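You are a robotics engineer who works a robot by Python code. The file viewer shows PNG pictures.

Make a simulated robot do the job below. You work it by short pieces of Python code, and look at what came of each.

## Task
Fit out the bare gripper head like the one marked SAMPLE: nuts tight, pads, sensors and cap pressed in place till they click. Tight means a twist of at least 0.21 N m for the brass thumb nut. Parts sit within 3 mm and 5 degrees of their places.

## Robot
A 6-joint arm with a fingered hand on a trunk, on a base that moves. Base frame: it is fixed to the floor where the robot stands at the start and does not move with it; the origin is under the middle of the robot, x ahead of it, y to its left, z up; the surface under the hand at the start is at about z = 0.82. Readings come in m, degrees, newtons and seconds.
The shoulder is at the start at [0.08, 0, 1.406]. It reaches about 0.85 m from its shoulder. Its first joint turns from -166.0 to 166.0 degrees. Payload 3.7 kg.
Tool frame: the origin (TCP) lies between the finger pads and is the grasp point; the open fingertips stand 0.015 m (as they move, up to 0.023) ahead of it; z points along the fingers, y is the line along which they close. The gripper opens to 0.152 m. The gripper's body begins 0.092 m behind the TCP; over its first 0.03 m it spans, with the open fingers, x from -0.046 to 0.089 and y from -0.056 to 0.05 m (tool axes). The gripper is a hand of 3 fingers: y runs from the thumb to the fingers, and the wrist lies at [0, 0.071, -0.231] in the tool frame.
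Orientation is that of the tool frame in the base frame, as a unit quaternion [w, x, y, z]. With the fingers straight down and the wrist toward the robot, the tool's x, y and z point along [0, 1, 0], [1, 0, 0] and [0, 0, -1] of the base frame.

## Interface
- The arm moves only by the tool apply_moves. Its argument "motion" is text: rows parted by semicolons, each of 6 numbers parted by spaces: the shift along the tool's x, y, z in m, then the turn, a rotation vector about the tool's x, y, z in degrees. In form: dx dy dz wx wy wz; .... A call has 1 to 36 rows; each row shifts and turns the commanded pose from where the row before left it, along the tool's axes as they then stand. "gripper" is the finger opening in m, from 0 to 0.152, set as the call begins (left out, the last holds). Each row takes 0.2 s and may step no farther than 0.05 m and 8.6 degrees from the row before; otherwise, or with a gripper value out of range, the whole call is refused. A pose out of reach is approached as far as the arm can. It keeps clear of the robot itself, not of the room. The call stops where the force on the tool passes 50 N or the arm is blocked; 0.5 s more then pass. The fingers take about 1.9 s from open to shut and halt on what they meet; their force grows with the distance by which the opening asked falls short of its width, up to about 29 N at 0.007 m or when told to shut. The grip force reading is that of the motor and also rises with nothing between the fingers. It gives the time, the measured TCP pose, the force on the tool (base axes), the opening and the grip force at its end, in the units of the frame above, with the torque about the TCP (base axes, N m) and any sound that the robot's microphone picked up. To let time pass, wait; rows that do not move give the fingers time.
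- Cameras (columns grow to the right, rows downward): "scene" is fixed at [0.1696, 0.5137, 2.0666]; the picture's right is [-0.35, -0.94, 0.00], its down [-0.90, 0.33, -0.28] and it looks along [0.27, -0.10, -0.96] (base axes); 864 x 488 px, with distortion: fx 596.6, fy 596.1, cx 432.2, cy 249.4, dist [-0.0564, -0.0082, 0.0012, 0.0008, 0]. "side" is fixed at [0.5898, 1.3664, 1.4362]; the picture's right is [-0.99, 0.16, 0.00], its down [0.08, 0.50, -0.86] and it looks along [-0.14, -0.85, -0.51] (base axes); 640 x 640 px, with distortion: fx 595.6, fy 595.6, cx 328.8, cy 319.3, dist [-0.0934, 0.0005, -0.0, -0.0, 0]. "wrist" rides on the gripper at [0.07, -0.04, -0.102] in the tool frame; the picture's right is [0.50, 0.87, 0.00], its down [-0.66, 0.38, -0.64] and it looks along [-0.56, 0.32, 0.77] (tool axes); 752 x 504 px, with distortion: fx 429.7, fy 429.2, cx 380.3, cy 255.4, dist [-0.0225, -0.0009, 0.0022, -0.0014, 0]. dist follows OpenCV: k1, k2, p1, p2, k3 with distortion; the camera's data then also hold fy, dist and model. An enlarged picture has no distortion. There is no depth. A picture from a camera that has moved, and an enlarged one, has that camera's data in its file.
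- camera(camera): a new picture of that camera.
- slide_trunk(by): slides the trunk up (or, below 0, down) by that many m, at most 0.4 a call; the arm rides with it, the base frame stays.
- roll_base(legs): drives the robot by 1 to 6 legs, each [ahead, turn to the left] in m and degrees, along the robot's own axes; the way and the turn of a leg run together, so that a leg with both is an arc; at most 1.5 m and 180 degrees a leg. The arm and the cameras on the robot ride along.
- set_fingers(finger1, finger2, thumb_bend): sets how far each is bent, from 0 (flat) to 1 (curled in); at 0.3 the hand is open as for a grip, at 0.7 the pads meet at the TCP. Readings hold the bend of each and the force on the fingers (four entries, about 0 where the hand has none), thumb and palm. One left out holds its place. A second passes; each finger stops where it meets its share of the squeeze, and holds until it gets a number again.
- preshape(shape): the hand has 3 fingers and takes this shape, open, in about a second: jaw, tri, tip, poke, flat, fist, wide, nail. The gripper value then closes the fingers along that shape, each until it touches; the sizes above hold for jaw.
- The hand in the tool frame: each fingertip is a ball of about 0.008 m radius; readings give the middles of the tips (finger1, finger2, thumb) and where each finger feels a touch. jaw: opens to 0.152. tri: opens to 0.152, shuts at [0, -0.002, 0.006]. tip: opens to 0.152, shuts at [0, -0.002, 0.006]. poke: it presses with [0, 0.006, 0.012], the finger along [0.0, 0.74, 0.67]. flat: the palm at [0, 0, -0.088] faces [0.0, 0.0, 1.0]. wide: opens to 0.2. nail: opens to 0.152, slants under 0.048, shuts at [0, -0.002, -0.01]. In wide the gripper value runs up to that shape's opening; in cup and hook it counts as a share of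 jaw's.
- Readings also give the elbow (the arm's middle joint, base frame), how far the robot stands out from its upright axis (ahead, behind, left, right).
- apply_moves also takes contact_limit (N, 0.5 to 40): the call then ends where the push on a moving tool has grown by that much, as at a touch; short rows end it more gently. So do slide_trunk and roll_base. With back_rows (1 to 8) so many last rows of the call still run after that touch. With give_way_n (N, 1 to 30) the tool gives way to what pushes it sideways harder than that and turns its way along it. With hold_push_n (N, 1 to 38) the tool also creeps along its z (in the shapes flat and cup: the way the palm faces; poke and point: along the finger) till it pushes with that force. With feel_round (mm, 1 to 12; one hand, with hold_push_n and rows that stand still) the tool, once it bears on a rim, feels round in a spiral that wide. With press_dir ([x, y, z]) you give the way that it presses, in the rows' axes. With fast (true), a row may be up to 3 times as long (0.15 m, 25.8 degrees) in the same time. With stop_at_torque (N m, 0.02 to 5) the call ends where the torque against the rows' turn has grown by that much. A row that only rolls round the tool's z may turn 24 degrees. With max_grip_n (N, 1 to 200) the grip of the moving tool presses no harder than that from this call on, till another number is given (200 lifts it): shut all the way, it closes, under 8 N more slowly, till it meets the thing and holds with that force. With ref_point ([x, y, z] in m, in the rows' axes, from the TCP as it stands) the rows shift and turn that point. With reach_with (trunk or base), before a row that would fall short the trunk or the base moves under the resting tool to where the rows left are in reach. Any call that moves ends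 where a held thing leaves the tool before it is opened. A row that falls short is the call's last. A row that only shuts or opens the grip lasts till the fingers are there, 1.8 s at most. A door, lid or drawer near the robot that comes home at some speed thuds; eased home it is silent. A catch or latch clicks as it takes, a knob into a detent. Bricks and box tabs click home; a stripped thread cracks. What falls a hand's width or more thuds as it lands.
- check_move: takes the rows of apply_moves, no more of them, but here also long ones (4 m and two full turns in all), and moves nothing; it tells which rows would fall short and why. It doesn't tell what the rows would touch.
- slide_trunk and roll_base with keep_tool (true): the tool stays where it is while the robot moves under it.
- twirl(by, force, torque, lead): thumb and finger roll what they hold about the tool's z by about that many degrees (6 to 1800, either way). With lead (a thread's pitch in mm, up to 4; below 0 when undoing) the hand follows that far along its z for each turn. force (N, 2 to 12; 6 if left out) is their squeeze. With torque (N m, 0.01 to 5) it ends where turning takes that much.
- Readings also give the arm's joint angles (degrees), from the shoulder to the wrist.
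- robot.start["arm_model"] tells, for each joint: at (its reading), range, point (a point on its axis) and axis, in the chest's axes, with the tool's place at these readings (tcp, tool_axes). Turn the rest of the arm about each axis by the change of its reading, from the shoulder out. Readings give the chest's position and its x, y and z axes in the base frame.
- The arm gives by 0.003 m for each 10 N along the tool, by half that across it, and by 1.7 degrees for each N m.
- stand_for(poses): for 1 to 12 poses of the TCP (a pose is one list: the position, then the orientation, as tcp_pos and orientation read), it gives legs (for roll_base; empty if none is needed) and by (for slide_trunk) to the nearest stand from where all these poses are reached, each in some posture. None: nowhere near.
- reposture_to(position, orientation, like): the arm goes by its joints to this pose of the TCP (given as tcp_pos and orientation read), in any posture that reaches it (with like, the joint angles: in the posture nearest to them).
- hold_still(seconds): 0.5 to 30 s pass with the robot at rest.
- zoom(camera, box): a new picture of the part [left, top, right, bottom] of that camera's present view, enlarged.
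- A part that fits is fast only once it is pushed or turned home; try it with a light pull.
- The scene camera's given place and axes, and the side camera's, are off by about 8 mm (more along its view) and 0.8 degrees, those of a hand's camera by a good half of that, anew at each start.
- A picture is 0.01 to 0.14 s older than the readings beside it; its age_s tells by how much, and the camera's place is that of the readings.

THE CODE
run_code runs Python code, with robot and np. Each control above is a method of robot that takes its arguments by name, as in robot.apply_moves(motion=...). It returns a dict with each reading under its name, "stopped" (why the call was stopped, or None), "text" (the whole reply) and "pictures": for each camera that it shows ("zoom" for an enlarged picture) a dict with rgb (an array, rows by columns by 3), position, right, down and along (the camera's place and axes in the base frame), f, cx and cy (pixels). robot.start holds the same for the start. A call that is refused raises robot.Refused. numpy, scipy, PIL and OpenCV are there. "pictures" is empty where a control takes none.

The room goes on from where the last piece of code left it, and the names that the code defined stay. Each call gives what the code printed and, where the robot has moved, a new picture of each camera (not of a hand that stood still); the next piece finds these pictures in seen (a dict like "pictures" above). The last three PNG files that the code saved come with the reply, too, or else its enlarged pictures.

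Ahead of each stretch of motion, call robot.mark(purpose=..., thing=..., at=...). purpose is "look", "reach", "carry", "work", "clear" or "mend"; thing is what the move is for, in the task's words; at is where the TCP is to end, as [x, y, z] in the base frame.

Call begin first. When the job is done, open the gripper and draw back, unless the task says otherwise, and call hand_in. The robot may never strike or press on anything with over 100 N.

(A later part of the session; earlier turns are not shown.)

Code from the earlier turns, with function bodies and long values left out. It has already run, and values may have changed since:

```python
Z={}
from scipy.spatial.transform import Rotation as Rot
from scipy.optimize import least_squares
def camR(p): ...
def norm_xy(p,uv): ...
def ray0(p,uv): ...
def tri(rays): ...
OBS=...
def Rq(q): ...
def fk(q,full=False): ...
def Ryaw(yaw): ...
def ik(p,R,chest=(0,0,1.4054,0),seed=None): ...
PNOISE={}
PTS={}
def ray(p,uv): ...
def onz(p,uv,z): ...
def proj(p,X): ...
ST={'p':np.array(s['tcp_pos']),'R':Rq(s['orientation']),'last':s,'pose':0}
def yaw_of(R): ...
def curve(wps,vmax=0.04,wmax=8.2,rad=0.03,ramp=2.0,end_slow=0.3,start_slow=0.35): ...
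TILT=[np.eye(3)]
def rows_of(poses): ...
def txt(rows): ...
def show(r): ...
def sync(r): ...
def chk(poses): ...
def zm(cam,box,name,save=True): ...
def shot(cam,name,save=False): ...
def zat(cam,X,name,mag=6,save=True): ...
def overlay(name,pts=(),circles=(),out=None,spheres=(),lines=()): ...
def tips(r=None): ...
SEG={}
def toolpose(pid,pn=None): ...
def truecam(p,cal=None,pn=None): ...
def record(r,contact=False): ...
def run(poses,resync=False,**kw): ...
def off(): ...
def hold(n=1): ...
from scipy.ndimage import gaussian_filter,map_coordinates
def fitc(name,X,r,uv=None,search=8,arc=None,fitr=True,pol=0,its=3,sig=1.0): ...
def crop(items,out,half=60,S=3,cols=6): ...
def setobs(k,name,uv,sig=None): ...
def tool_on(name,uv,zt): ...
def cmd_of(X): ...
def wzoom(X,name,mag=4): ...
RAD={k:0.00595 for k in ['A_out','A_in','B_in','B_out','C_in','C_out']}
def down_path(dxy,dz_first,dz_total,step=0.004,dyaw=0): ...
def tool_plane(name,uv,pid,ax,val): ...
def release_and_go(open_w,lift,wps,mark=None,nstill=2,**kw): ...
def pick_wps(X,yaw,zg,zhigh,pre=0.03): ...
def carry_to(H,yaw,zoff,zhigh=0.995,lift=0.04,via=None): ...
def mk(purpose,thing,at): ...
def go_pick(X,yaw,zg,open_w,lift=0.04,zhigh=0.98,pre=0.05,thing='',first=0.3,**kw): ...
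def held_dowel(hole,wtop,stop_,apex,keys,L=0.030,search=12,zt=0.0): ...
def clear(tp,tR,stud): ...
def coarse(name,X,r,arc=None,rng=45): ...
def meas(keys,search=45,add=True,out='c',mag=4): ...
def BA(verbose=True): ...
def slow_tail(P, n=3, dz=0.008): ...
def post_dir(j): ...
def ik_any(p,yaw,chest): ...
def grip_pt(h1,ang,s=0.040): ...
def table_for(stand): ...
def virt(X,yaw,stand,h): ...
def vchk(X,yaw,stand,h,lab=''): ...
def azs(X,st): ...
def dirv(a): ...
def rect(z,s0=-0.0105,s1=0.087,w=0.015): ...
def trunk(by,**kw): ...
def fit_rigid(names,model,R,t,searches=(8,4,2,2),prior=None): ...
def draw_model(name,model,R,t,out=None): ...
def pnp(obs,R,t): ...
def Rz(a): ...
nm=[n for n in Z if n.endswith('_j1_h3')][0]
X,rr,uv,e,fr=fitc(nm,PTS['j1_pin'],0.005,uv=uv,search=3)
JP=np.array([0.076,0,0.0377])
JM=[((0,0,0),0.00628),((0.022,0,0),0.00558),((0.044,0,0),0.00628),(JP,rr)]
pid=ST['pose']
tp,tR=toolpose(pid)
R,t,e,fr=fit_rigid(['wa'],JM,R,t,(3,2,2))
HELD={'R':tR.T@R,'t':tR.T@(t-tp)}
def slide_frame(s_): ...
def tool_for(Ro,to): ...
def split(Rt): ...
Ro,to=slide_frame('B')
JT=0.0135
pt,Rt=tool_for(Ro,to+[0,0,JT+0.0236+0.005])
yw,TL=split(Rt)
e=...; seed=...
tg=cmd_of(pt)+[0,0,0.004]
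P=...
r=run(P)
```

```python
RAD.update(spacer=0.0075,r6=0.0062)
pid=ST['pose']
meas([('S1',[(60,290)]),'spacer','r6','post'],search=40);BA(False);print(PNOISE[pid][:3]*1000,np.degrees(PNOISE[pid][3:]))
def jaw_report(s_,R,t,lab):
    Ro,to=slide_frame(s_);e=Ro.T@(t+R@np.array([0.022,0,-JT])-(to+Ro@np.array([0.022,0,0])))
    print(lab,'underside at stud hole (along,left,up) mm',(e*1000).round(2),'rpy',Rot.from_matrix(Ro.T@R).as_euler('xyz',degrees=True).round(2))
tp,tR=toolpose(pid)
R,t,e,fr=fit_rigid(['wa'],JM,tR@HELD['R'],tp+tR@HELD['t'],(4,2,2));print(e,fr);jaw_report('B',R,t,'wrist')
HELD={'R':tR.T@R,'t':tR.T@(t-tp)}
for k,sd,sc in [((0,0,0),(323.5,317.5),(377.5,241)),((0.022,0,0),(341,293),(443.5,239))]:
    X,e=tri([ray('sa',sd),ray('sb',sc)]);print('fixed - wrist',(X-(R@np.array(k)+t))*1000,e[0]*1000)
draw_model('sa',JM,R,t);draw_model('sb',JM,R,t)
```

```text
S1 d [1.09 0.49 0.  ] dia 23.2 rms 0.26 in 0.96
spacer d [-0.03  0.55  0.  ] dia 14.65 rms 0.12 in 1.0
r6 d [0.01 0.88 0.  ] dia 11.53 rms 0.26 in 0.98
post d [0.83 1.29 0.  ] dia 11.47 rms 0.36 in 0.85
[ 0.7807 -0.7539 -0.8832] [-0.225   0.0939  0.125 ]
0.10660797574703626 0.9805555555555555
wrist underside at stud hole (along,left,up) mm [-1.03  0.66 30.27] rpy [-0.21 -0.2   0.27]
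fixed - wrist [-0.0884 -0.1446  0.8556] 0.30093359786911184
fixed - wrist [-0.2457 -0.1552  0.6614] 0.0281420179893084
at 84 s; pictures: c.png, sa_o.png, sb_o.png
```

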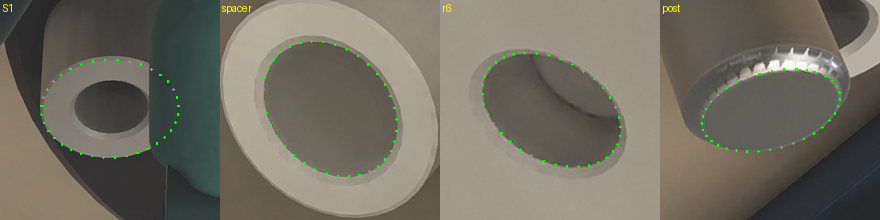

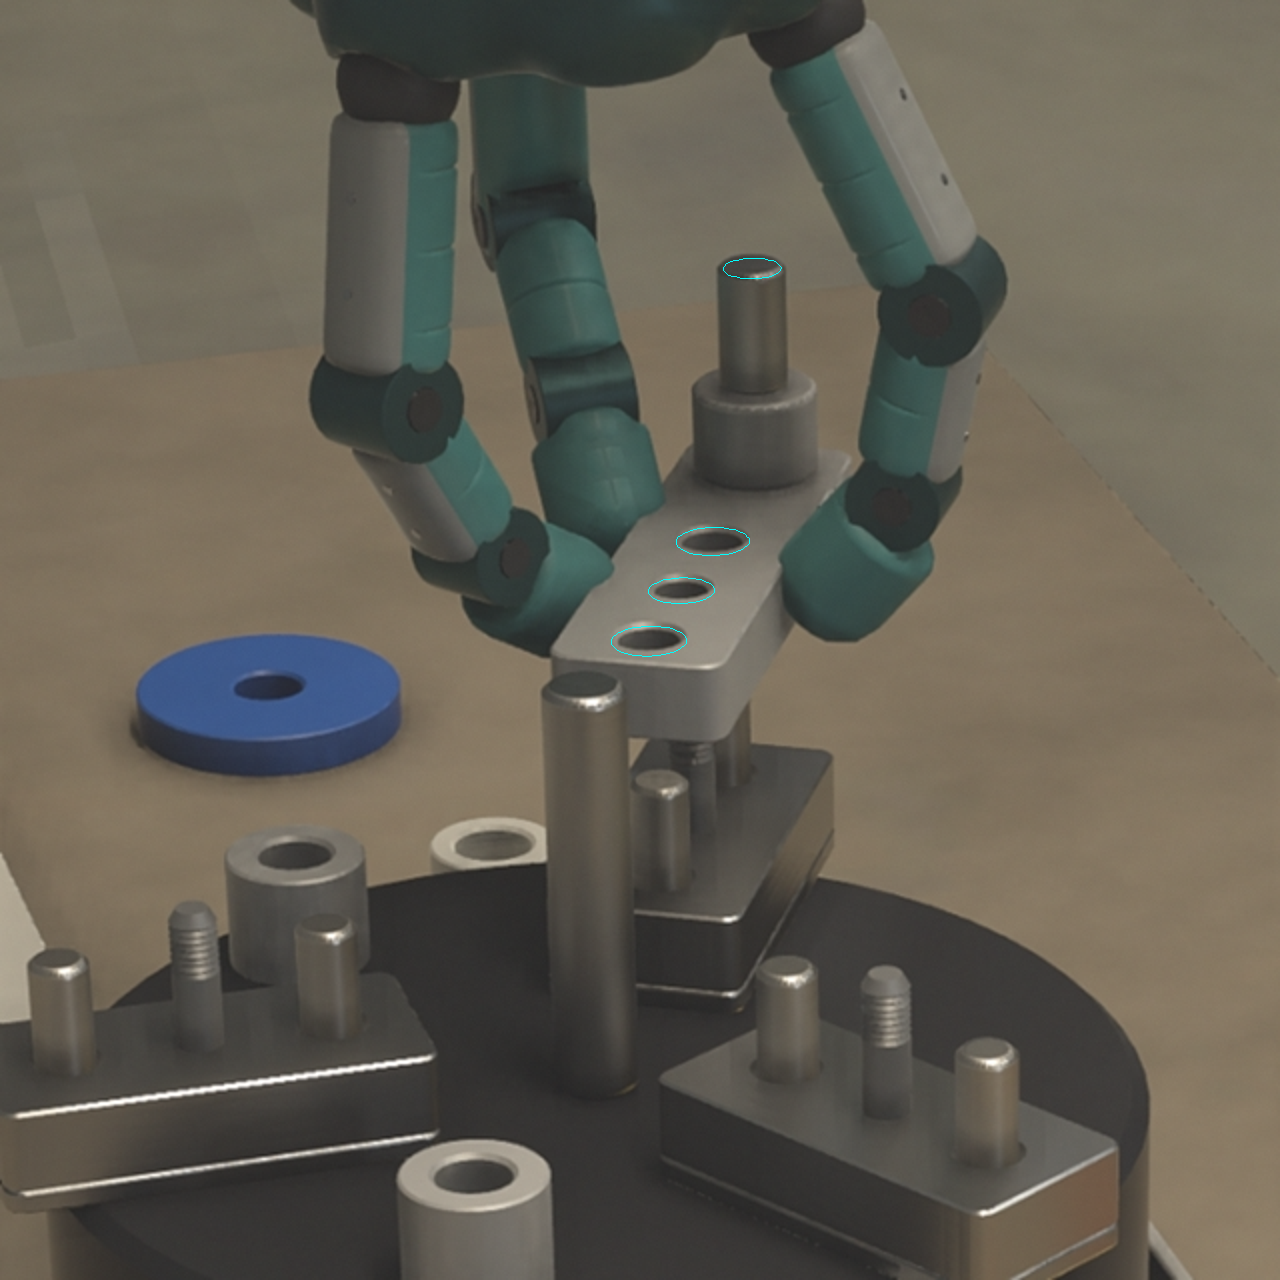

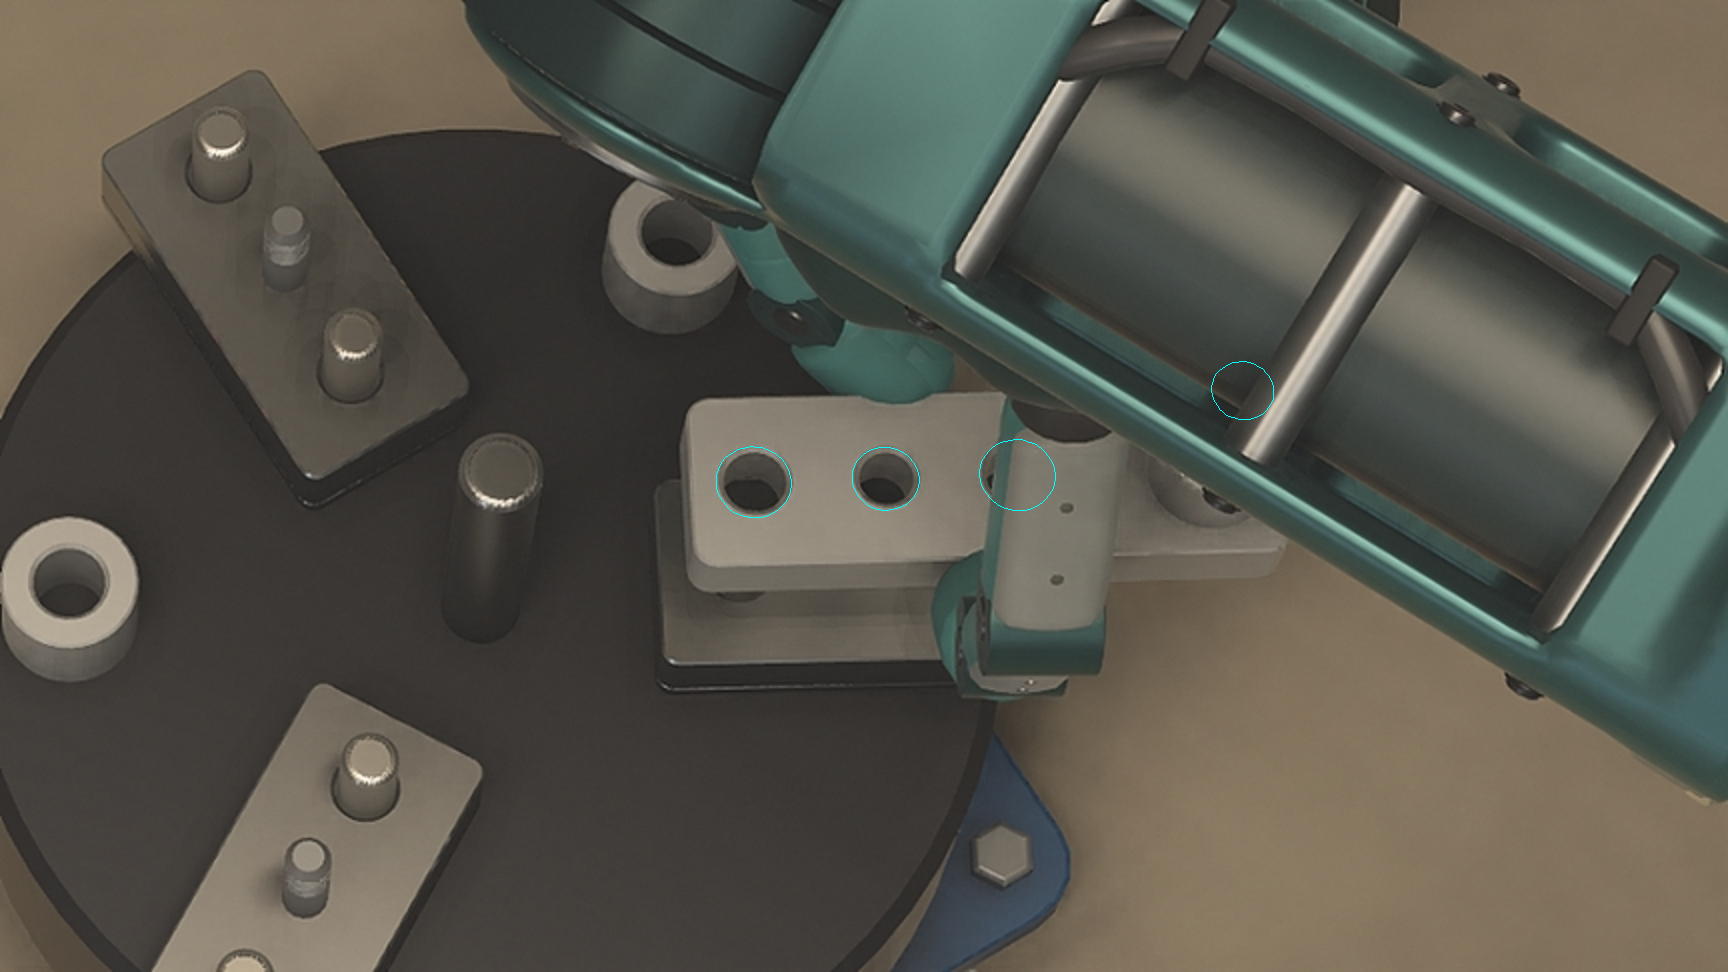

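```python
for k in ['spacer','r6']: OBS[k]=[o for o in OBS[k] if not o[0].startswith(f'w{pid}_')]
mk('work','jaw 1 onto its stud and dowels',pt-[0,0,0.0286])
Ro,to=slide_frame('B')
r=run(down_path(Ro@np.array([0.0007,-0.0004,0]),0.004,0.0315,step=0.0035,dyaw=-0.2),contact_limit=6)
p=zat('side',ST['p']+[0,0,-0.005],'sa');p=zm('wrist',[280,60,560,350],'wa')
```

```text
t=86.6 pos=[0.4913 0.2231 0.936 ] d_cmd=[-0.3794 -0.0319  0.6325] yaw=98.07 tilt=[-4.26  1.76] F=[-0.3, -2.0, 1.6] T=[-0.01, 0.0, 0.06] w=0.0355 gf=15.2 ff=[17.0, 11.3, 0.0, 0.0, 5.4, 0.1] q=[-34.3, 42.8, 0.0, 36.4, -32.1, -99.4, -64.9] h=1.4791 stop=None
   >> ['touch: [[0.024, 0.0143, 0.0059], [-0.0083, 0.0097, 0.0077], [0.005, -0.0134, 0.0019]]', "joints allow a turn about the tool's z of: [10.0, -100.0]"]
at 87 s; pictures: scene, wrist, side, sa.png, wa.png
```

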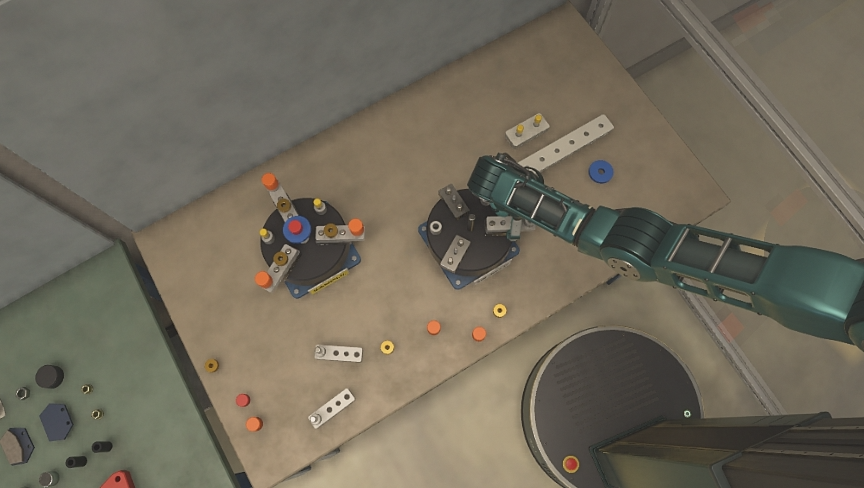

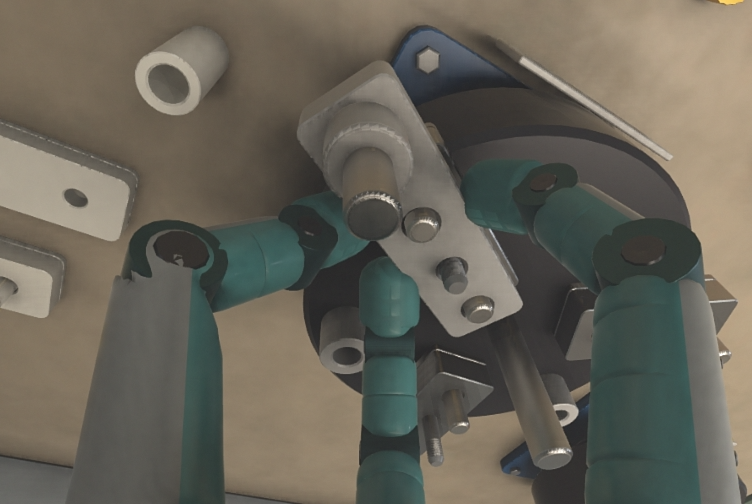

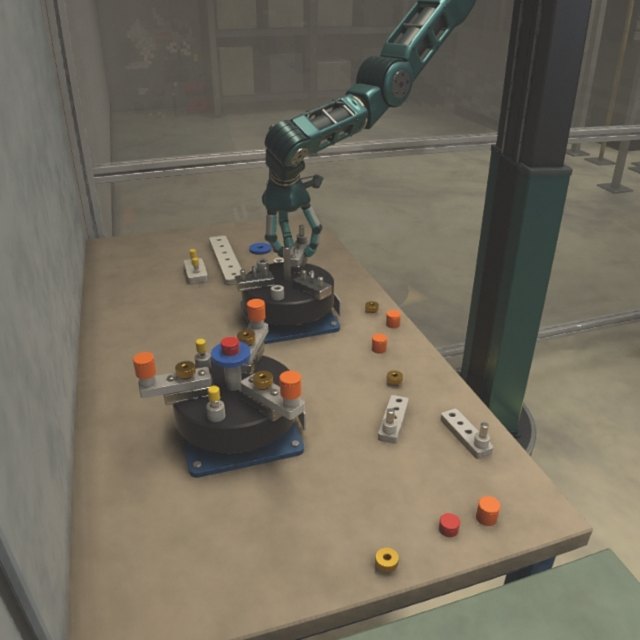

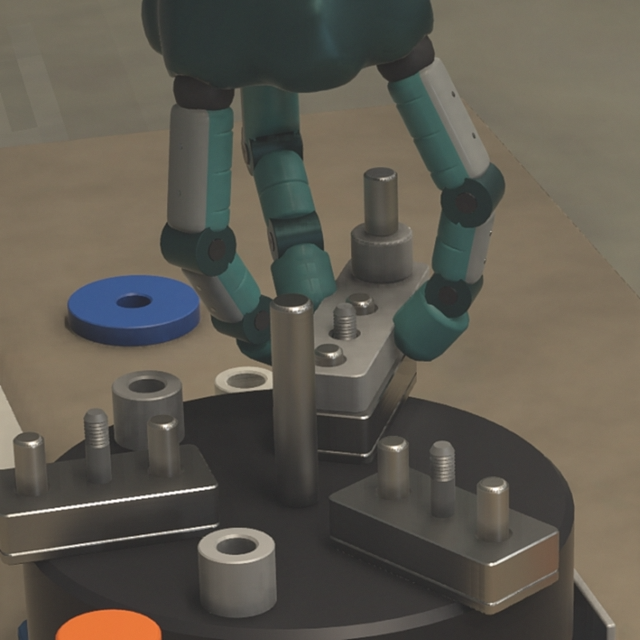

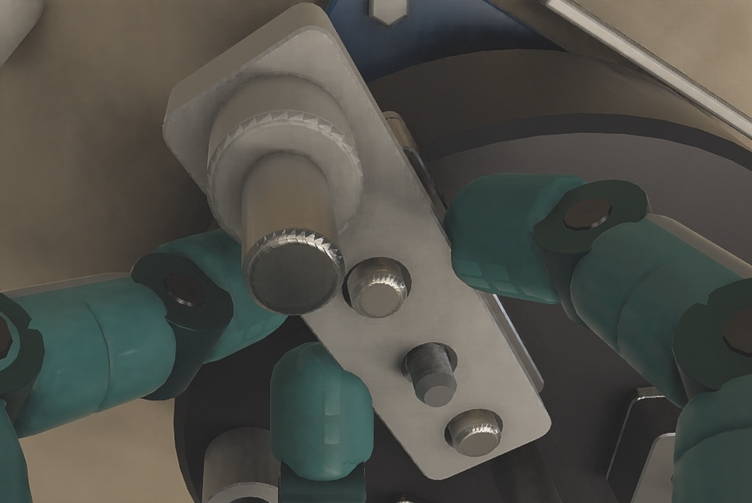

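```python
mk('clear','jaw 1',ST['p']+[0,0,0.06]);r=run(hold(1),gripper=0.060)
TILT[0]=np.eye(3);p0=ST['p'].copy()
P=curve([(p0+[0,0,0.025],ST['yaw'],0.01),(p0+[0,0,0.066],118,0.015),(np.array([0.42,0.34,1.005]),146)],start_slow=0.2,ramp=3)
chk(P)
seed=ST['last']['joint angles']
for p_,y_ in P:
    seed,e=ik(p_,Ryaw(y_),(0,0,1.4777,0),seed);print(p_,round(y_,1),seed.round(1),round(e,2))
for st in [(0,0,30),(0,0,60),(0,0,81),(0.026,0.165,81),(0.052,0.33,81),(0.052,0.33,50),(0.052,0.33,18)]:
    q,e,rel=ik_any([0.42,0.34,1.005],146,(st[0],st[1],1.4777,st[2]));print(st,q.round(0),round(e,1))
```

```text
t=88.0 pos=[0.492  0.2242 0.9371] d_cmd=[0.3206 1.0681 1.7325] yaw=97.95 tilt=[-4.14  1.77] F=[0.6, -0.1, 0.6] T=[-0.02, 0.0, 0.01] w=0.0609 gf=0.0 ff=[0.0, 0.0, 0.0, 0.0, 0.0, 0.1] q=[-34.3, 42.9, 0.0, 36.3, -32.1, -99.4, -64.8] h=1.4785 stop=None
   >> ['mean force: [-0.63, -1.28, 0.07]', "joints allow a turn about the tool's z of: [10.0, -100.0]"]
10 rows; every row is in reach
fingertips at the last pose, as now bent (base frame): [[0.385, 0.322, 0.999], [0.422, 0.379, 0.999], [0.452, 0.318, 0.999]]
[0.4917 0.2231 0.9427] 98.1 [ -36.1   38.5    0.    46.1  -35.7 -103.3  -64.6] 0.0
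[0.4917 0.2231 0.9597] 98.7 [ -36.2   37.4    0.    52.   -36.6 -106.8  -67.9] 0.0
[0.4917 0.2231 0.9729] 104.2 [ -36.5   35.6    0.    58.4  -38.5 -107.2  -75.1] 0.0
[0.4917 0.2231 0.9883] 111.6 [ -36.8   33.5    0.    65.4  -40.3 -106.6  -84.1] 0.0
[0.4884 0.2285 1.0012] 119.1 [ -37.8   32.     0.    71.1  -41.3 -105.5  -92. ] 0.0
[0.4697 0.259  1.0025] 126.6 [ -42.3   31.3    0.    72.7  -41.3 -104.2  -94.8] 0.0
[0.4506 0.2902 1.0035] 134.1 [ -46.7   31.1    0.    73.2  -41.1 -102.5  -97.3] 0.0
[0.4359 0.3141 1.0042] 139.8 [ -50.    31.3    0.    72.9  -40.9 -101.   -99.1] 0.0
[0.4257 0.3307 1.0047] 143.8 [ -52.2   31.6    0.    72.5  -40.7  -99.8 -100.3] 0.0
[0.42  0.34  1.005] 146.0 [ -53.4   31.9    0.    72.1  -40.5  -99.  -101. ] 0.0
(0, 0, 30) [ -19.   27.    0.   80.  -40.  -99. -106.] 0.0
(0, 0, 60) [  16.   27.    0.   80.  -39.  -96. -110.] 0.0
(0, 0, 81) [  40.   30.    0.   76.  -38.  -93. -112.] 0.0
(0.026, 0.165, 81) [  58.   11.    0.  105.  -33.  -92. -132.] 0.0
(0.052, 0.33, 81) [  87.    3.    0.  116.  -18.  -83. -155.] 0.0
(0.052, 0.33, 50) [  53.   -3.    0.  124.  -20.  -85. -153.] 0.0
(0.052, 0.33, 18) [  12.   -7.    0.  128.  -24.  -88. -146.] 0.0
at 88 s; pictures: scene, wrist, side
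```

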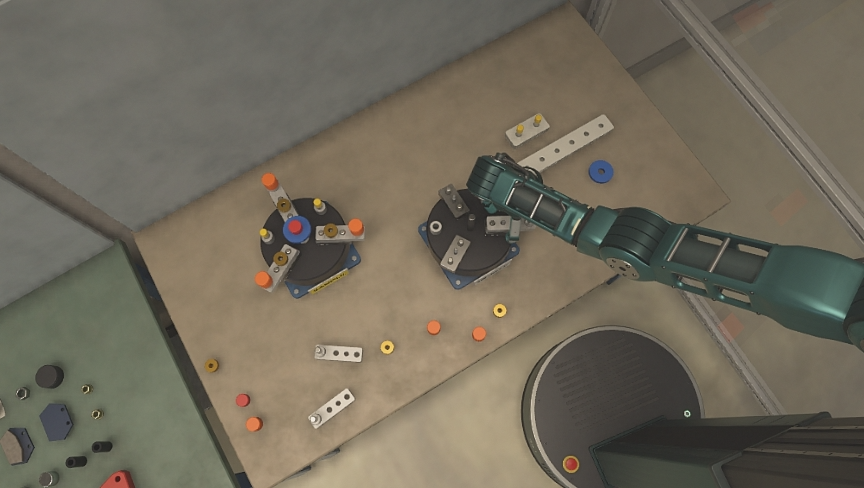

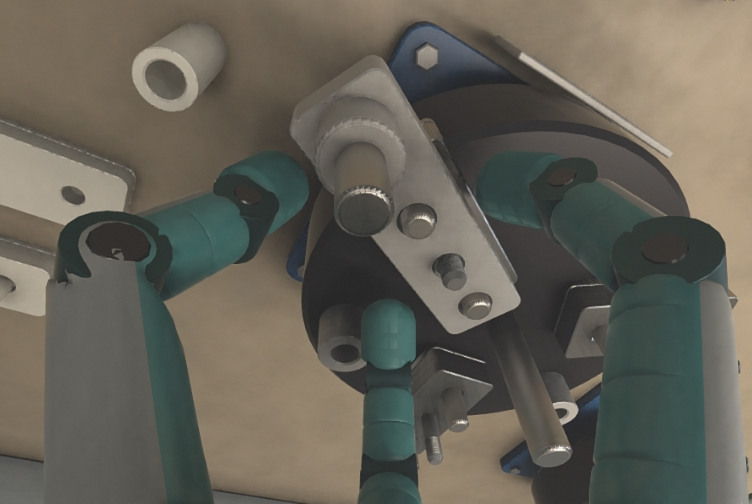

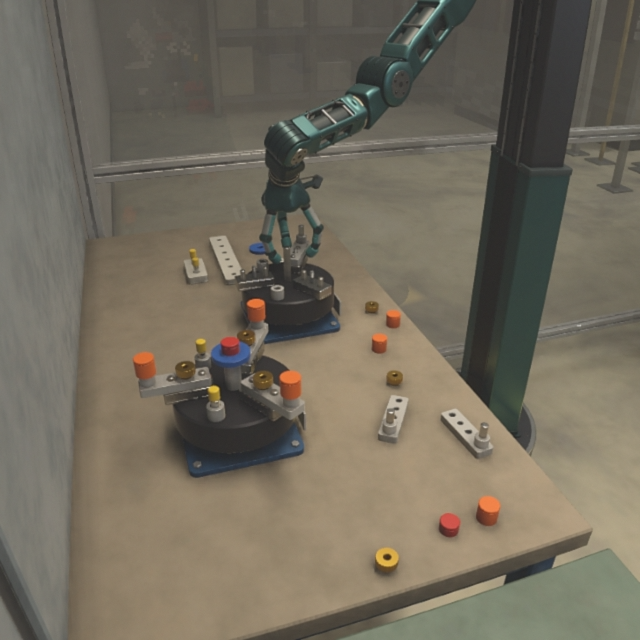

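```python
r=run(P)
mk('reach','jaw 2 (base to the second stand)',[0.42,0.34,1.005])
r=robot.roll_base(legs=[[0,81],[0.334,0],[0,-63]],keep_tool=True)
ST['last']=r;ST['pose']+=1;show(r);print(r['robot x, y, heading'],r['chest position'],r['chest axes'])
```

```text
t=90.6 pos=[0.4194 0.3405 1.0052] d_cmd=[-0.6  0.5  0.2] yaw=145.79 tilt=[ 0.11 -0.2 ] F=[-0.4, 0.1, -0.7] T=[-0.01, 0.02, -0.01] w=0.0609 gf=0.1 ff=[0.0, 0.1, 0.0, 0.0, 0.0, 0.0] q=[-53.6, 31.9, 0.0, 71.7, -40.8, -99.0, -100.7] h=1.4785 stop=None
   >> ["joints allow a turn about the tool's z of: [30.0, -70.0]"]
t=118.1 pos=[0.4176 0.3439 1.0052] d_cmd=[-2.4  3.9  0.2] yaw=146.46 tilt=[ 0.05 -0.1 ] F=[1.0, 0.4, -0.3] T=[0.02, 0.01, -0.01] w=0.0609 gf=0.2 ff=[0.0, 0.0, 0.0, 0.0, 0.0, 0.1] q=[11.5, -7.1, 0.0, 127.0, -25.0, -87.7, -145.3] h=1.4782 stop=None
[0.0484, 0.3242, 18.9] [0.0481, 0.3258, 1.4782] [[0.9455, 0.3255, 0.0], [-0.3255, 0.9455, 0.0], [0.0, 0.0, 1.0]]
at 118 s; pictures: scene, wrist, side
```

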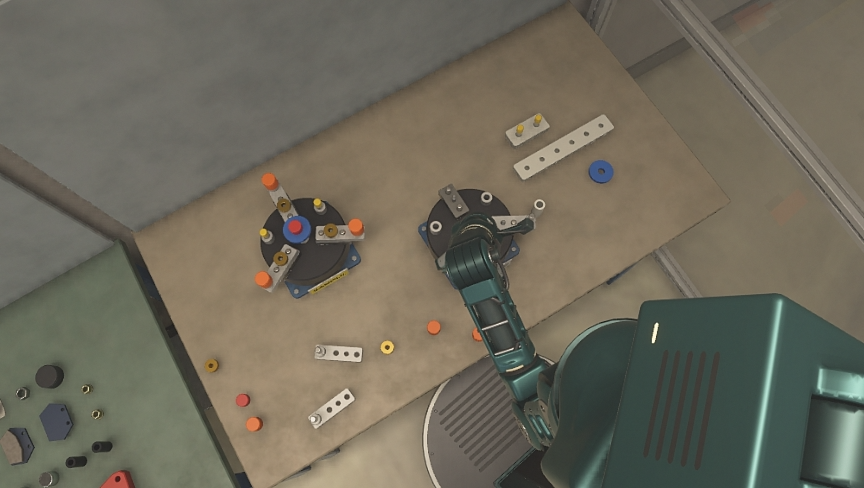

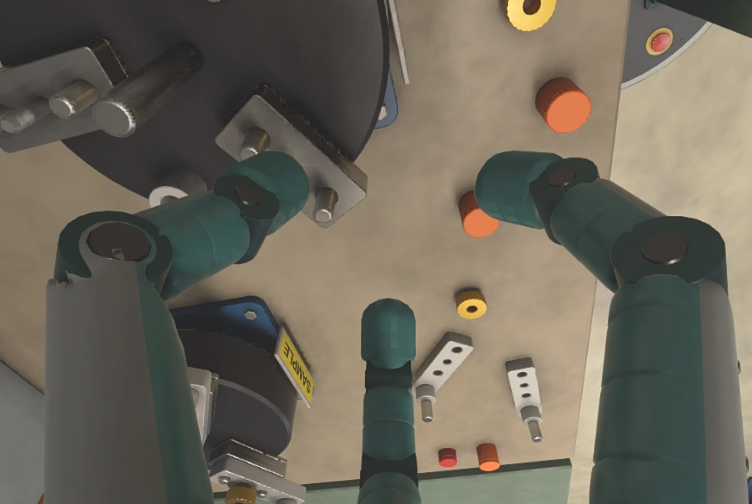

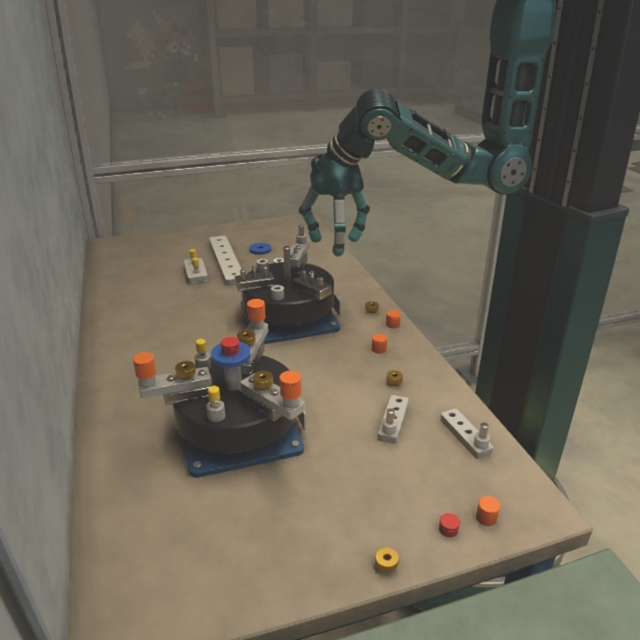

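```python
sync(r);ST['seg']+=1;record(r);SEG[ST['seg']]=np.zeros(3)
meas(['post','nut2','j2_h1','j2_h2','j3_h1','j3_h2','j3_h3'],search=30);BA(False);pid=ST['pose'];print(PNOISE[pid][:3]*1000,np.degrees(PNOISE[pid][3:]),SEG[ST['seg']]*1000)
def stand(): c=ST['last']['chest position'];a=ST['last']['chest axes'][0];return (c[0],c[1],c[2],np.degrees(np.arctan2(a[1],a[0])))
def iks(P,every=3):
    seed=ST['last']['joint angles']
    for i,(p_,y_) in enumerate(P):
        seed,e=ik(p_,TILT[0]@Ryaw(y_),stand(),seed)
        if i%every==0 or i==len(P)-1 or e>0.5: print(p_,round(y_,1),seed.round(1),round(e,2))
al=post_dir('j2')[0];yw=al+90
G=PTS['j2_h1']+0.041*dirv(al)-0.010*dirv(yw+180)
tg=cmd_of(np.r_[G[:2],0.858]);p0=ST['p'].copy()
P=slow_tail(curve([(p0+[-0.015,0.09,-0.005],148,0.05),(np.r_[tg[:2],0.915],yw,0.03),(tg,yw)],end_slow=0.3));chk(P);iks(P)
```

```text
post d [-0.96  0.7   0.  ] dia 11.56 rms 0.55 in 0.78
nut2 d [-1.35  0.37  0.  ] dia 10.21 rms 0.1 in 1.0
j2_h1 d [-1.53  0.32  0.  ] dia 11.51 rms 0.7 in 0.9
j2_h2 d [-1.5   0.53  0.  ] dia 10.84 rms 0.23 in 0.92
j3_h1 d [-1.34  0.43  0.  ] dia 12.35 rms 0.14 in 0.97
j3_h2 d [-1.62  0.32  0.  ] dia 10.58 rms 0.35 in 0.82
j3_h3 d [-0.96 -0.94  0.  ] dia 10.12 rms 0.23 in 1.0
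[ 1.0094 -0.5626 -0.0168] [ 0.0117 -0.0173 -0.0563] [ 0.702  -0.3901 -0.0116]
15 rows; every row is in reach
fingertips at the last pose, as now bent (base frame): [[0.336, 0.639, 0.852], [0.365, 0.7, 0.852], [0.403, 0.644, 0.852]]
[0.4154 0.3573 1.0045] 146.7 [   8.2   -7.1    0.   127.   -26.6  -88.9 -142.9] 0.0
[0.3987 0.4582 0.9903] 148.7 [ -14.7   -4.5    0.   121.1  -35.8  -95.7 -125.5] 0.0
[0.3815 0.5661 0.9507] 151.8 [ -32.7    3.3    0.   103.4  -39.6  -96.5 -108.4] 0.0
[0.3665 0.6607 0.8948] 154.5 [-43.2  14.9   0.   75.8 -40.  -89.  -92.2] 0.0
[0.3664 0.6614 0.8624] 154.5 [-43.3  16.2   0.   66.7 -40.3 -83.1 -87.1] 0.0
[0.3664 0.6614 0.858 ] 154.5 [-43.3  16.4   0.   65.4 -40.4 -82.3 -86.4] 0.0
at 118 s; pictures: scene, wrist, side, c.png
```

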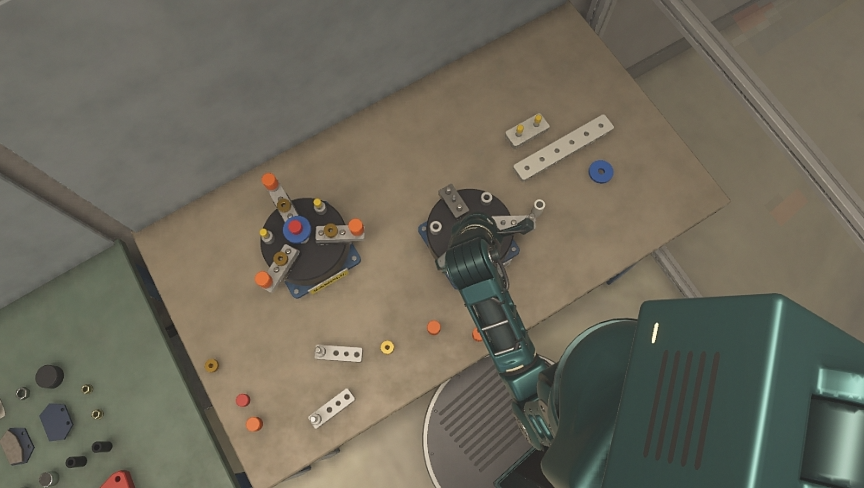

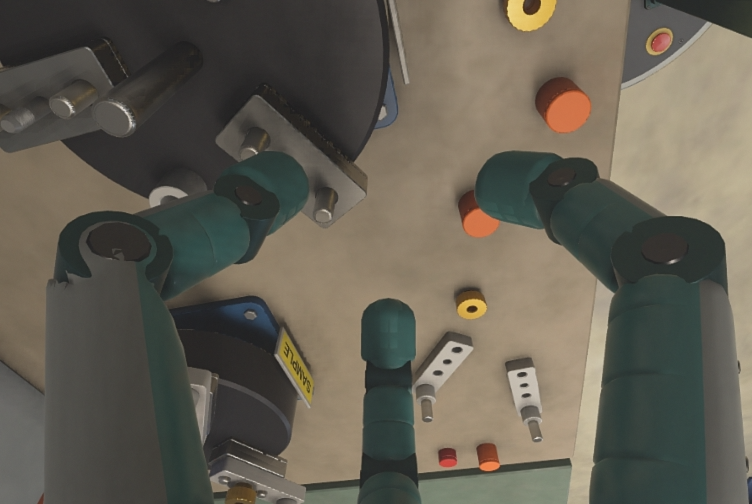

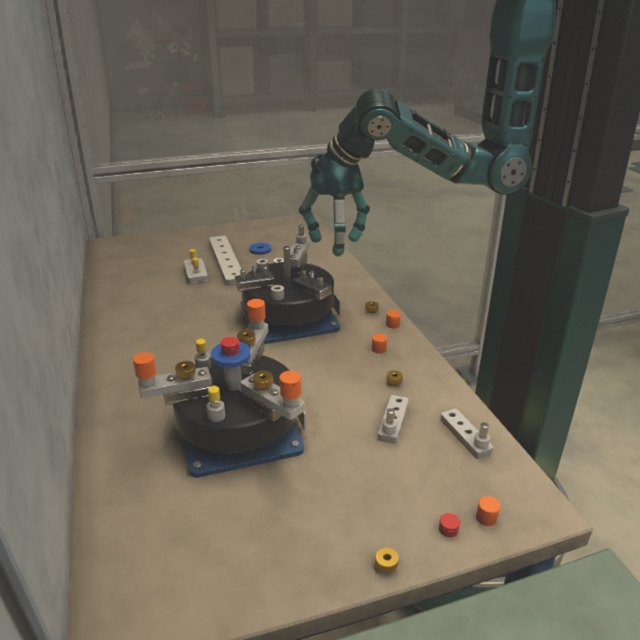

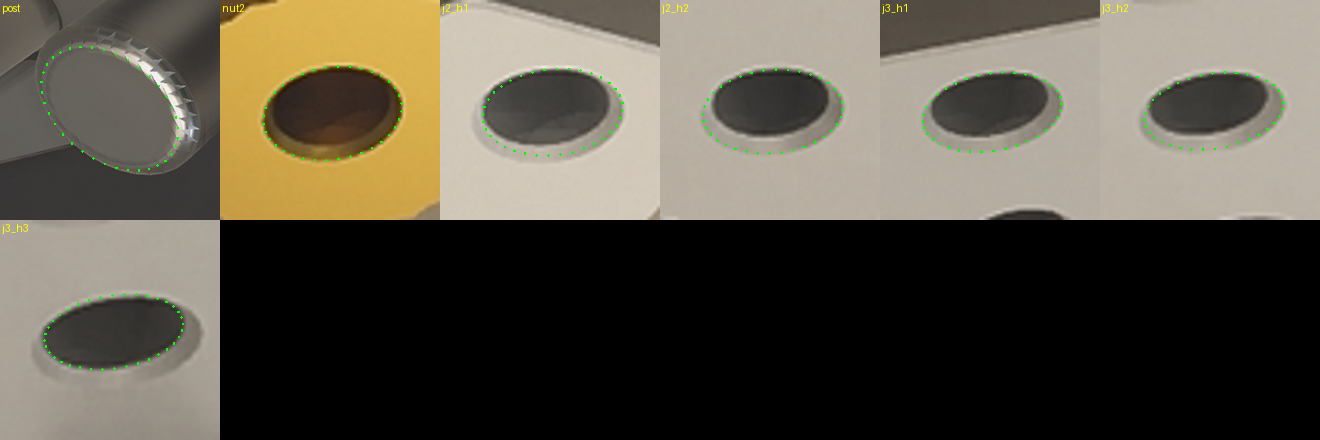

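```python
for k in ['j3_h3','j2_h1','j3_h2']: OBS[k]=[o for o in OBS[k] if not o[0].startswith(f'w{pid}_')]
mk('reach','jaw 2',np.r_[G[:2],0.8365])
r=run(P,gripper=0.064);ST['seg']+=1;record(r);SEG[ST['seg']]=np.array(r['tcp_pos'])-ST['p']
meas(['j2_h1','j2_h2'],search=40);BA(False);pid=ST['pose'];print(PNOISE[pid][:3]*1000,SEG[ST['seg']]*1000)
tp,tR=toolpose(pid);G=PTS['j2_h1']+0.041*dirv(al)-0.010*dirv(yw+180);print('err',(G-tp)*1000,tp)
```

```text
t=121.6 pos=[0.3658 0.662  0.8586] d_cmd=[-0.5686  0.6104  0.5884] yaw=154.52 tilt=[-0.04 -0.16] F=[0.1, -0.1, 0.0] T=[-0.01, 0.02, -0.01] w=0.0638 gf=0.1 ff=[0.0, 0.1, 0.1, 0.0, 0.0, 0.1] q=[-43.4, 16.4, 0.0, 65.4, -40.5, -82.6, -86.2] h=1.4782 stop=None
   >> ["joints allow a turn about the tool's z of: [270.0, -70.0]"]
j2_h1 d [-0.12  1.17  0.  ] dia 12.45 rms 0.23 in 1.0
j2_h2 d [-0.61  0.75  0.  ] dia 11.08 rms 0.15 in 1.0
[-0.2272  0.0215  0.5419] [-0.1573  0.0149  0.3757]
err [  1.1338   0.1261 -25.2658] [0.3661 0.6614 0.8586]
at 122 s; pictures: scene, wrist, side, c.png
```

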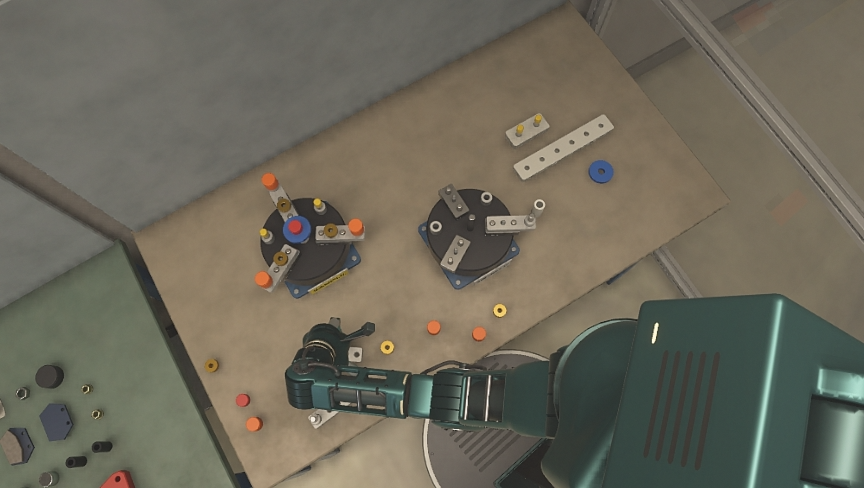

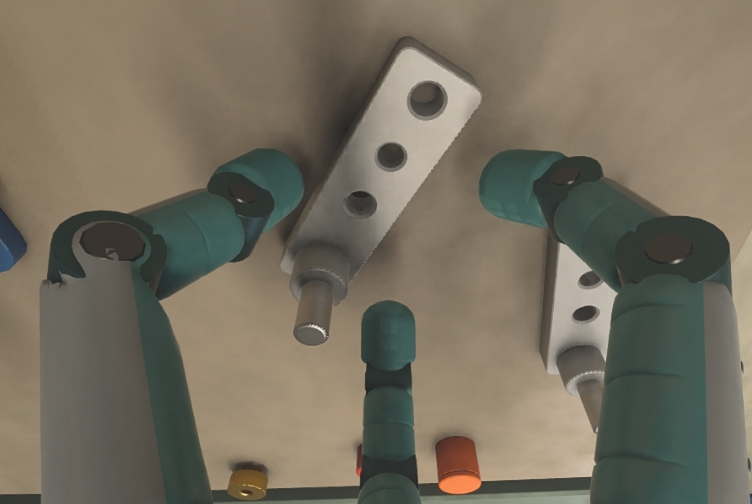

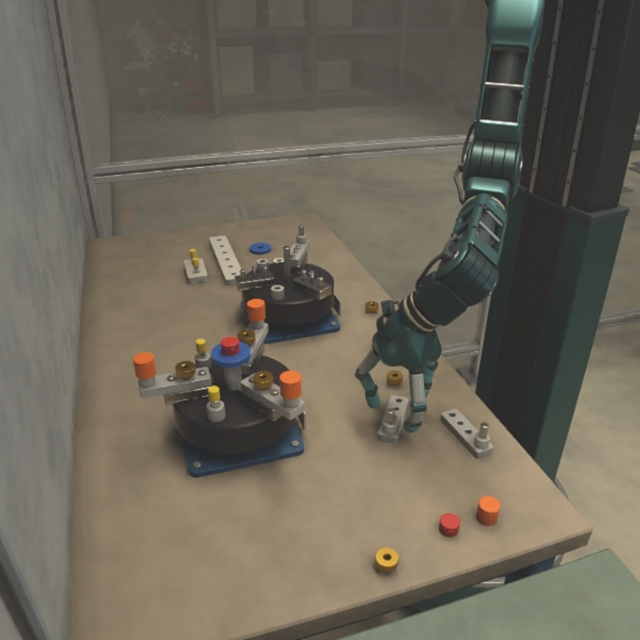

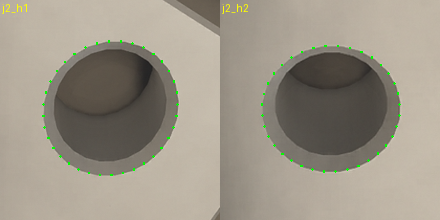

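```python
d=(G-tp);P=down_path(d[:2],0.008,0.018,step=0.005)+[(ST['p']+[d[0],d[1],-0.021],ST['yaw']),(ST['p']+[d[0],d[1],-0.0228],ST['yaw'])]
r=run(P,contact_limit=8)
r=run(hold(4),gripper=0.0,max_grip_n=14);print(r['fingertips'])
p=zm('wrist',[250,40,560,400],'wa')
```

```text
t=123.3 pos=[0.3675 0.6619 0.8357] d_cmd=[-0.0024  0.3843  0.4884] yaw=154.52 tilt=[ 0.03 -0.25] F=[0.4, -0.5, 0.1] T=[0.0, 0.01, 0.02] w=0.0638 gf=0.1 ff=[0.0, 0.0, 0.0, 0.0, 0.0, 0.0] q=[-43.2, 18.3, 0.0, 57.2, -41.3, -77.8, -82.2] h=1.4782 stop=None
   >> ["joints allow a turn about the tool's z of: [50.0, -70.0]"]
t=125.4 pos=[0.3674 0.6616 0.8356] d_cmd=[-0.1024  0.0843  0.3884] yaw=154.52 tilt=[ 0.03 -0.25] F=[-0.1, 0.3, -0.2] T=[-0.08, 0.0, -0.02] w=0.0382 gf=13.7 ff=[7.7, 8.6, 0.0, 0.0, 16.0, 0.0] q=[-43.2, 18.3, 0.0, 57.3, -41.3, -77.8, -82.2] h=1.4782 stop=None
   >> ['mean force: [-0.11, 0.06, 0.19]', 'touch: [[0.0165, 0.0037, 0.0046], [-0.0164, 0.0025, 0.006], [-0.0001, -0.027, 0.0056]]', "joints allow a turn about the tool's z of: [50.0, -70.0]"]
[[0.016, 0.0094, 0.0022], [-0.0163, 0.009, 0.0045], [-0.0009, -0.0318, 0.0061]]
at 125 s; pictures: scene, wrist, side, wa.png
```

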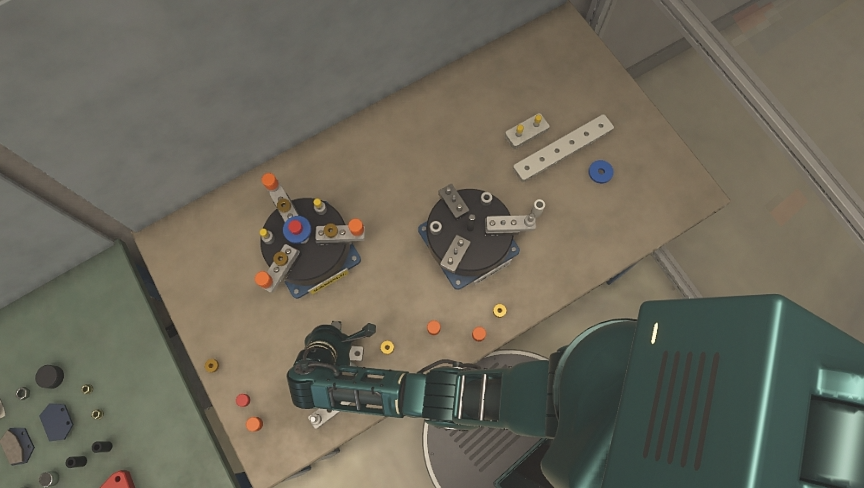

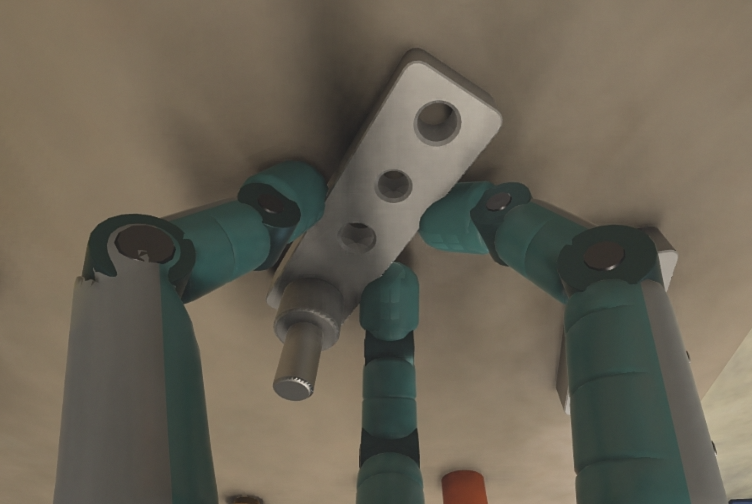

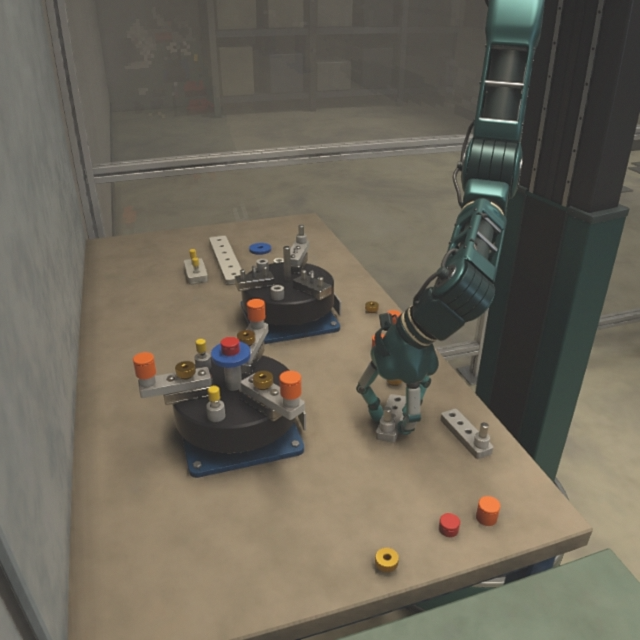

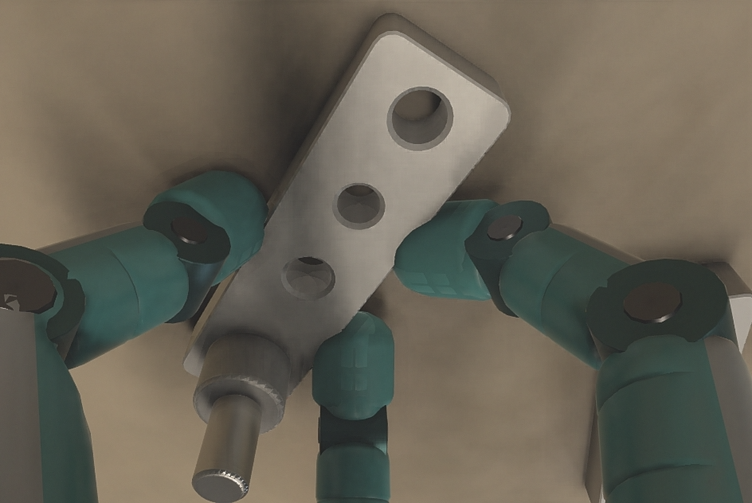

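```python
pid=ST['pose'];tp,tR=toolpose(pid)
R,t,e=pnp([('wa',(0,0,0),(420,119)),('wa',(0.022,0,0),(358.5,206)),('wa',(0.044,0,0),(308,278)),('wa',JP,(220,486))],Rz(al),PTS['j2_h1']);print(e)
R,t,e,fr=fit_rigid(['wa'],JM,R,t,(3,2,2));print(e,fr)
print('origin in tool',tR.T@(t-tp)*1000,'roll,pitch,yaw',Rot.from_matrix(R).as_euler('xyz',degrees=True))
HELD={'R':tR.T@R,'t':tR.T@(t-tp)}
Ro,to=slide_frame('A')
pt,Rt=tool_for(Ro,to+[0,0,JT+0.0236+0.006]);yw,TL=split(Rt);print(pt,yw,np.degrees(Rot.from_matrix(TL).as_rotvec()))
def rows_of(poses,nb=None):
    p,R=ST['p'].copy(),ST['R'].copy();rows=[]
    E=Rot.from_matrix(R@(TILT[0]@Ryaw(ST['yaw'])).T).as_rotvec()
    N=len(poses);i0,n=(2,min(5,N-4)) if N>=8 else (0,min(N,3))
    for i,(pp,yw_) in enumerate(poses):
        Rn=Rot.from_rotvec(E*np.clip(1-(i+1-i0)/n,0,1)).as_matrix()@TILT[0]@Ryaw(yw_)
        rows.append(np.r_[R.T@(pp-p),np.degrees(Rot.from_matrix(R.T@Rn).as_rotvec())]);p,R=np.array(pp),Rn
    return rows,p,R
TILT[0]=TL;tg=cmd_of(pt);p0=ST['p'].copy()
P=slow_tail(curve([(p0+[0,0,0.06],ST['yaw'],0.025),(np.array([0.45,0.53,1.0]),138,0.05),(np.r_[tg[:2]+[-0.01,0.04],1.0],yw+8,0.03),(tg+[0,0,0.012],yw,0.008),(tg,yw)],end_slow=0.15,ramp=3,start_slow=0.15),n=2,dz=0.004)
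chk(P);iks(P,2)
```

```text
[-0.2088  0.2117  0.2776 -0.2145  0.0037 -0.1701 -0.0504  0.1354]
0.16633806292469408 0.9555555555555556
origin in tool [ 42.0032 -10.9415   4.7395] roll,pitch,yaw [ 2.9894 -2.1764 63.6695]
[0.5909 0.3318 0.9669] 100.75143207113315 [-3.3187  1.6295 -0.0573]
17 rows; every row is in reach
fingertips at the last pose, as now bent (base frame): [[0.575, 0.338, 0.964], [0.606, 0.343, 0.961], [0.598, 0.3, 0.962]]
[0.3675 0.6615 0.8412] 154.5 [-43.1  21.1   0.   54.  -40.8 -80.  -84.5] 0.0
[0.3688 0.6594 0.8868] 154.3 [-42.8  18.    0.   69.2 -40.1 -89.2 -92.4] 0.0
[0.4006 0.6087 0.9373] 147.9 [ -34.9   14.     0.    86.1  -41.   -98.  -101.9] 0.0
[0.436  0.5526 0.9814] 140.8 [ -25.3   13.1    0.    96.9  -42.4 -103.6 -110.5] 0.0
[0.4819 0.4915 1.    ] 130.9 [ -13.9   15.5    0.    97.5  -43.1 -104.4 -113.6] 0.0
[0.5327 0.4302 1.    ] 119.5 [  -2.8   20.5    0.    89.5  -43.2 -102.  -111.2] 0.0
[0.5806 0.3672 0.996 ] 107.8 [   6.8   27.8    0.    76.5  -43.3  -98.6 -105.4] 0.0
[0.5911 0.3318 0.9705] 100.8 [ 11.3  30.    0.   66.9 -43.2 -94.7 -98.4] 0.0
[0.5911 0.3318 0.9665] 100.8 [ 11.3  30.    0.   66.  -43.1 -94.  -97.8] 0.0
at 125 s; pictures: scene, wrist, side
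```

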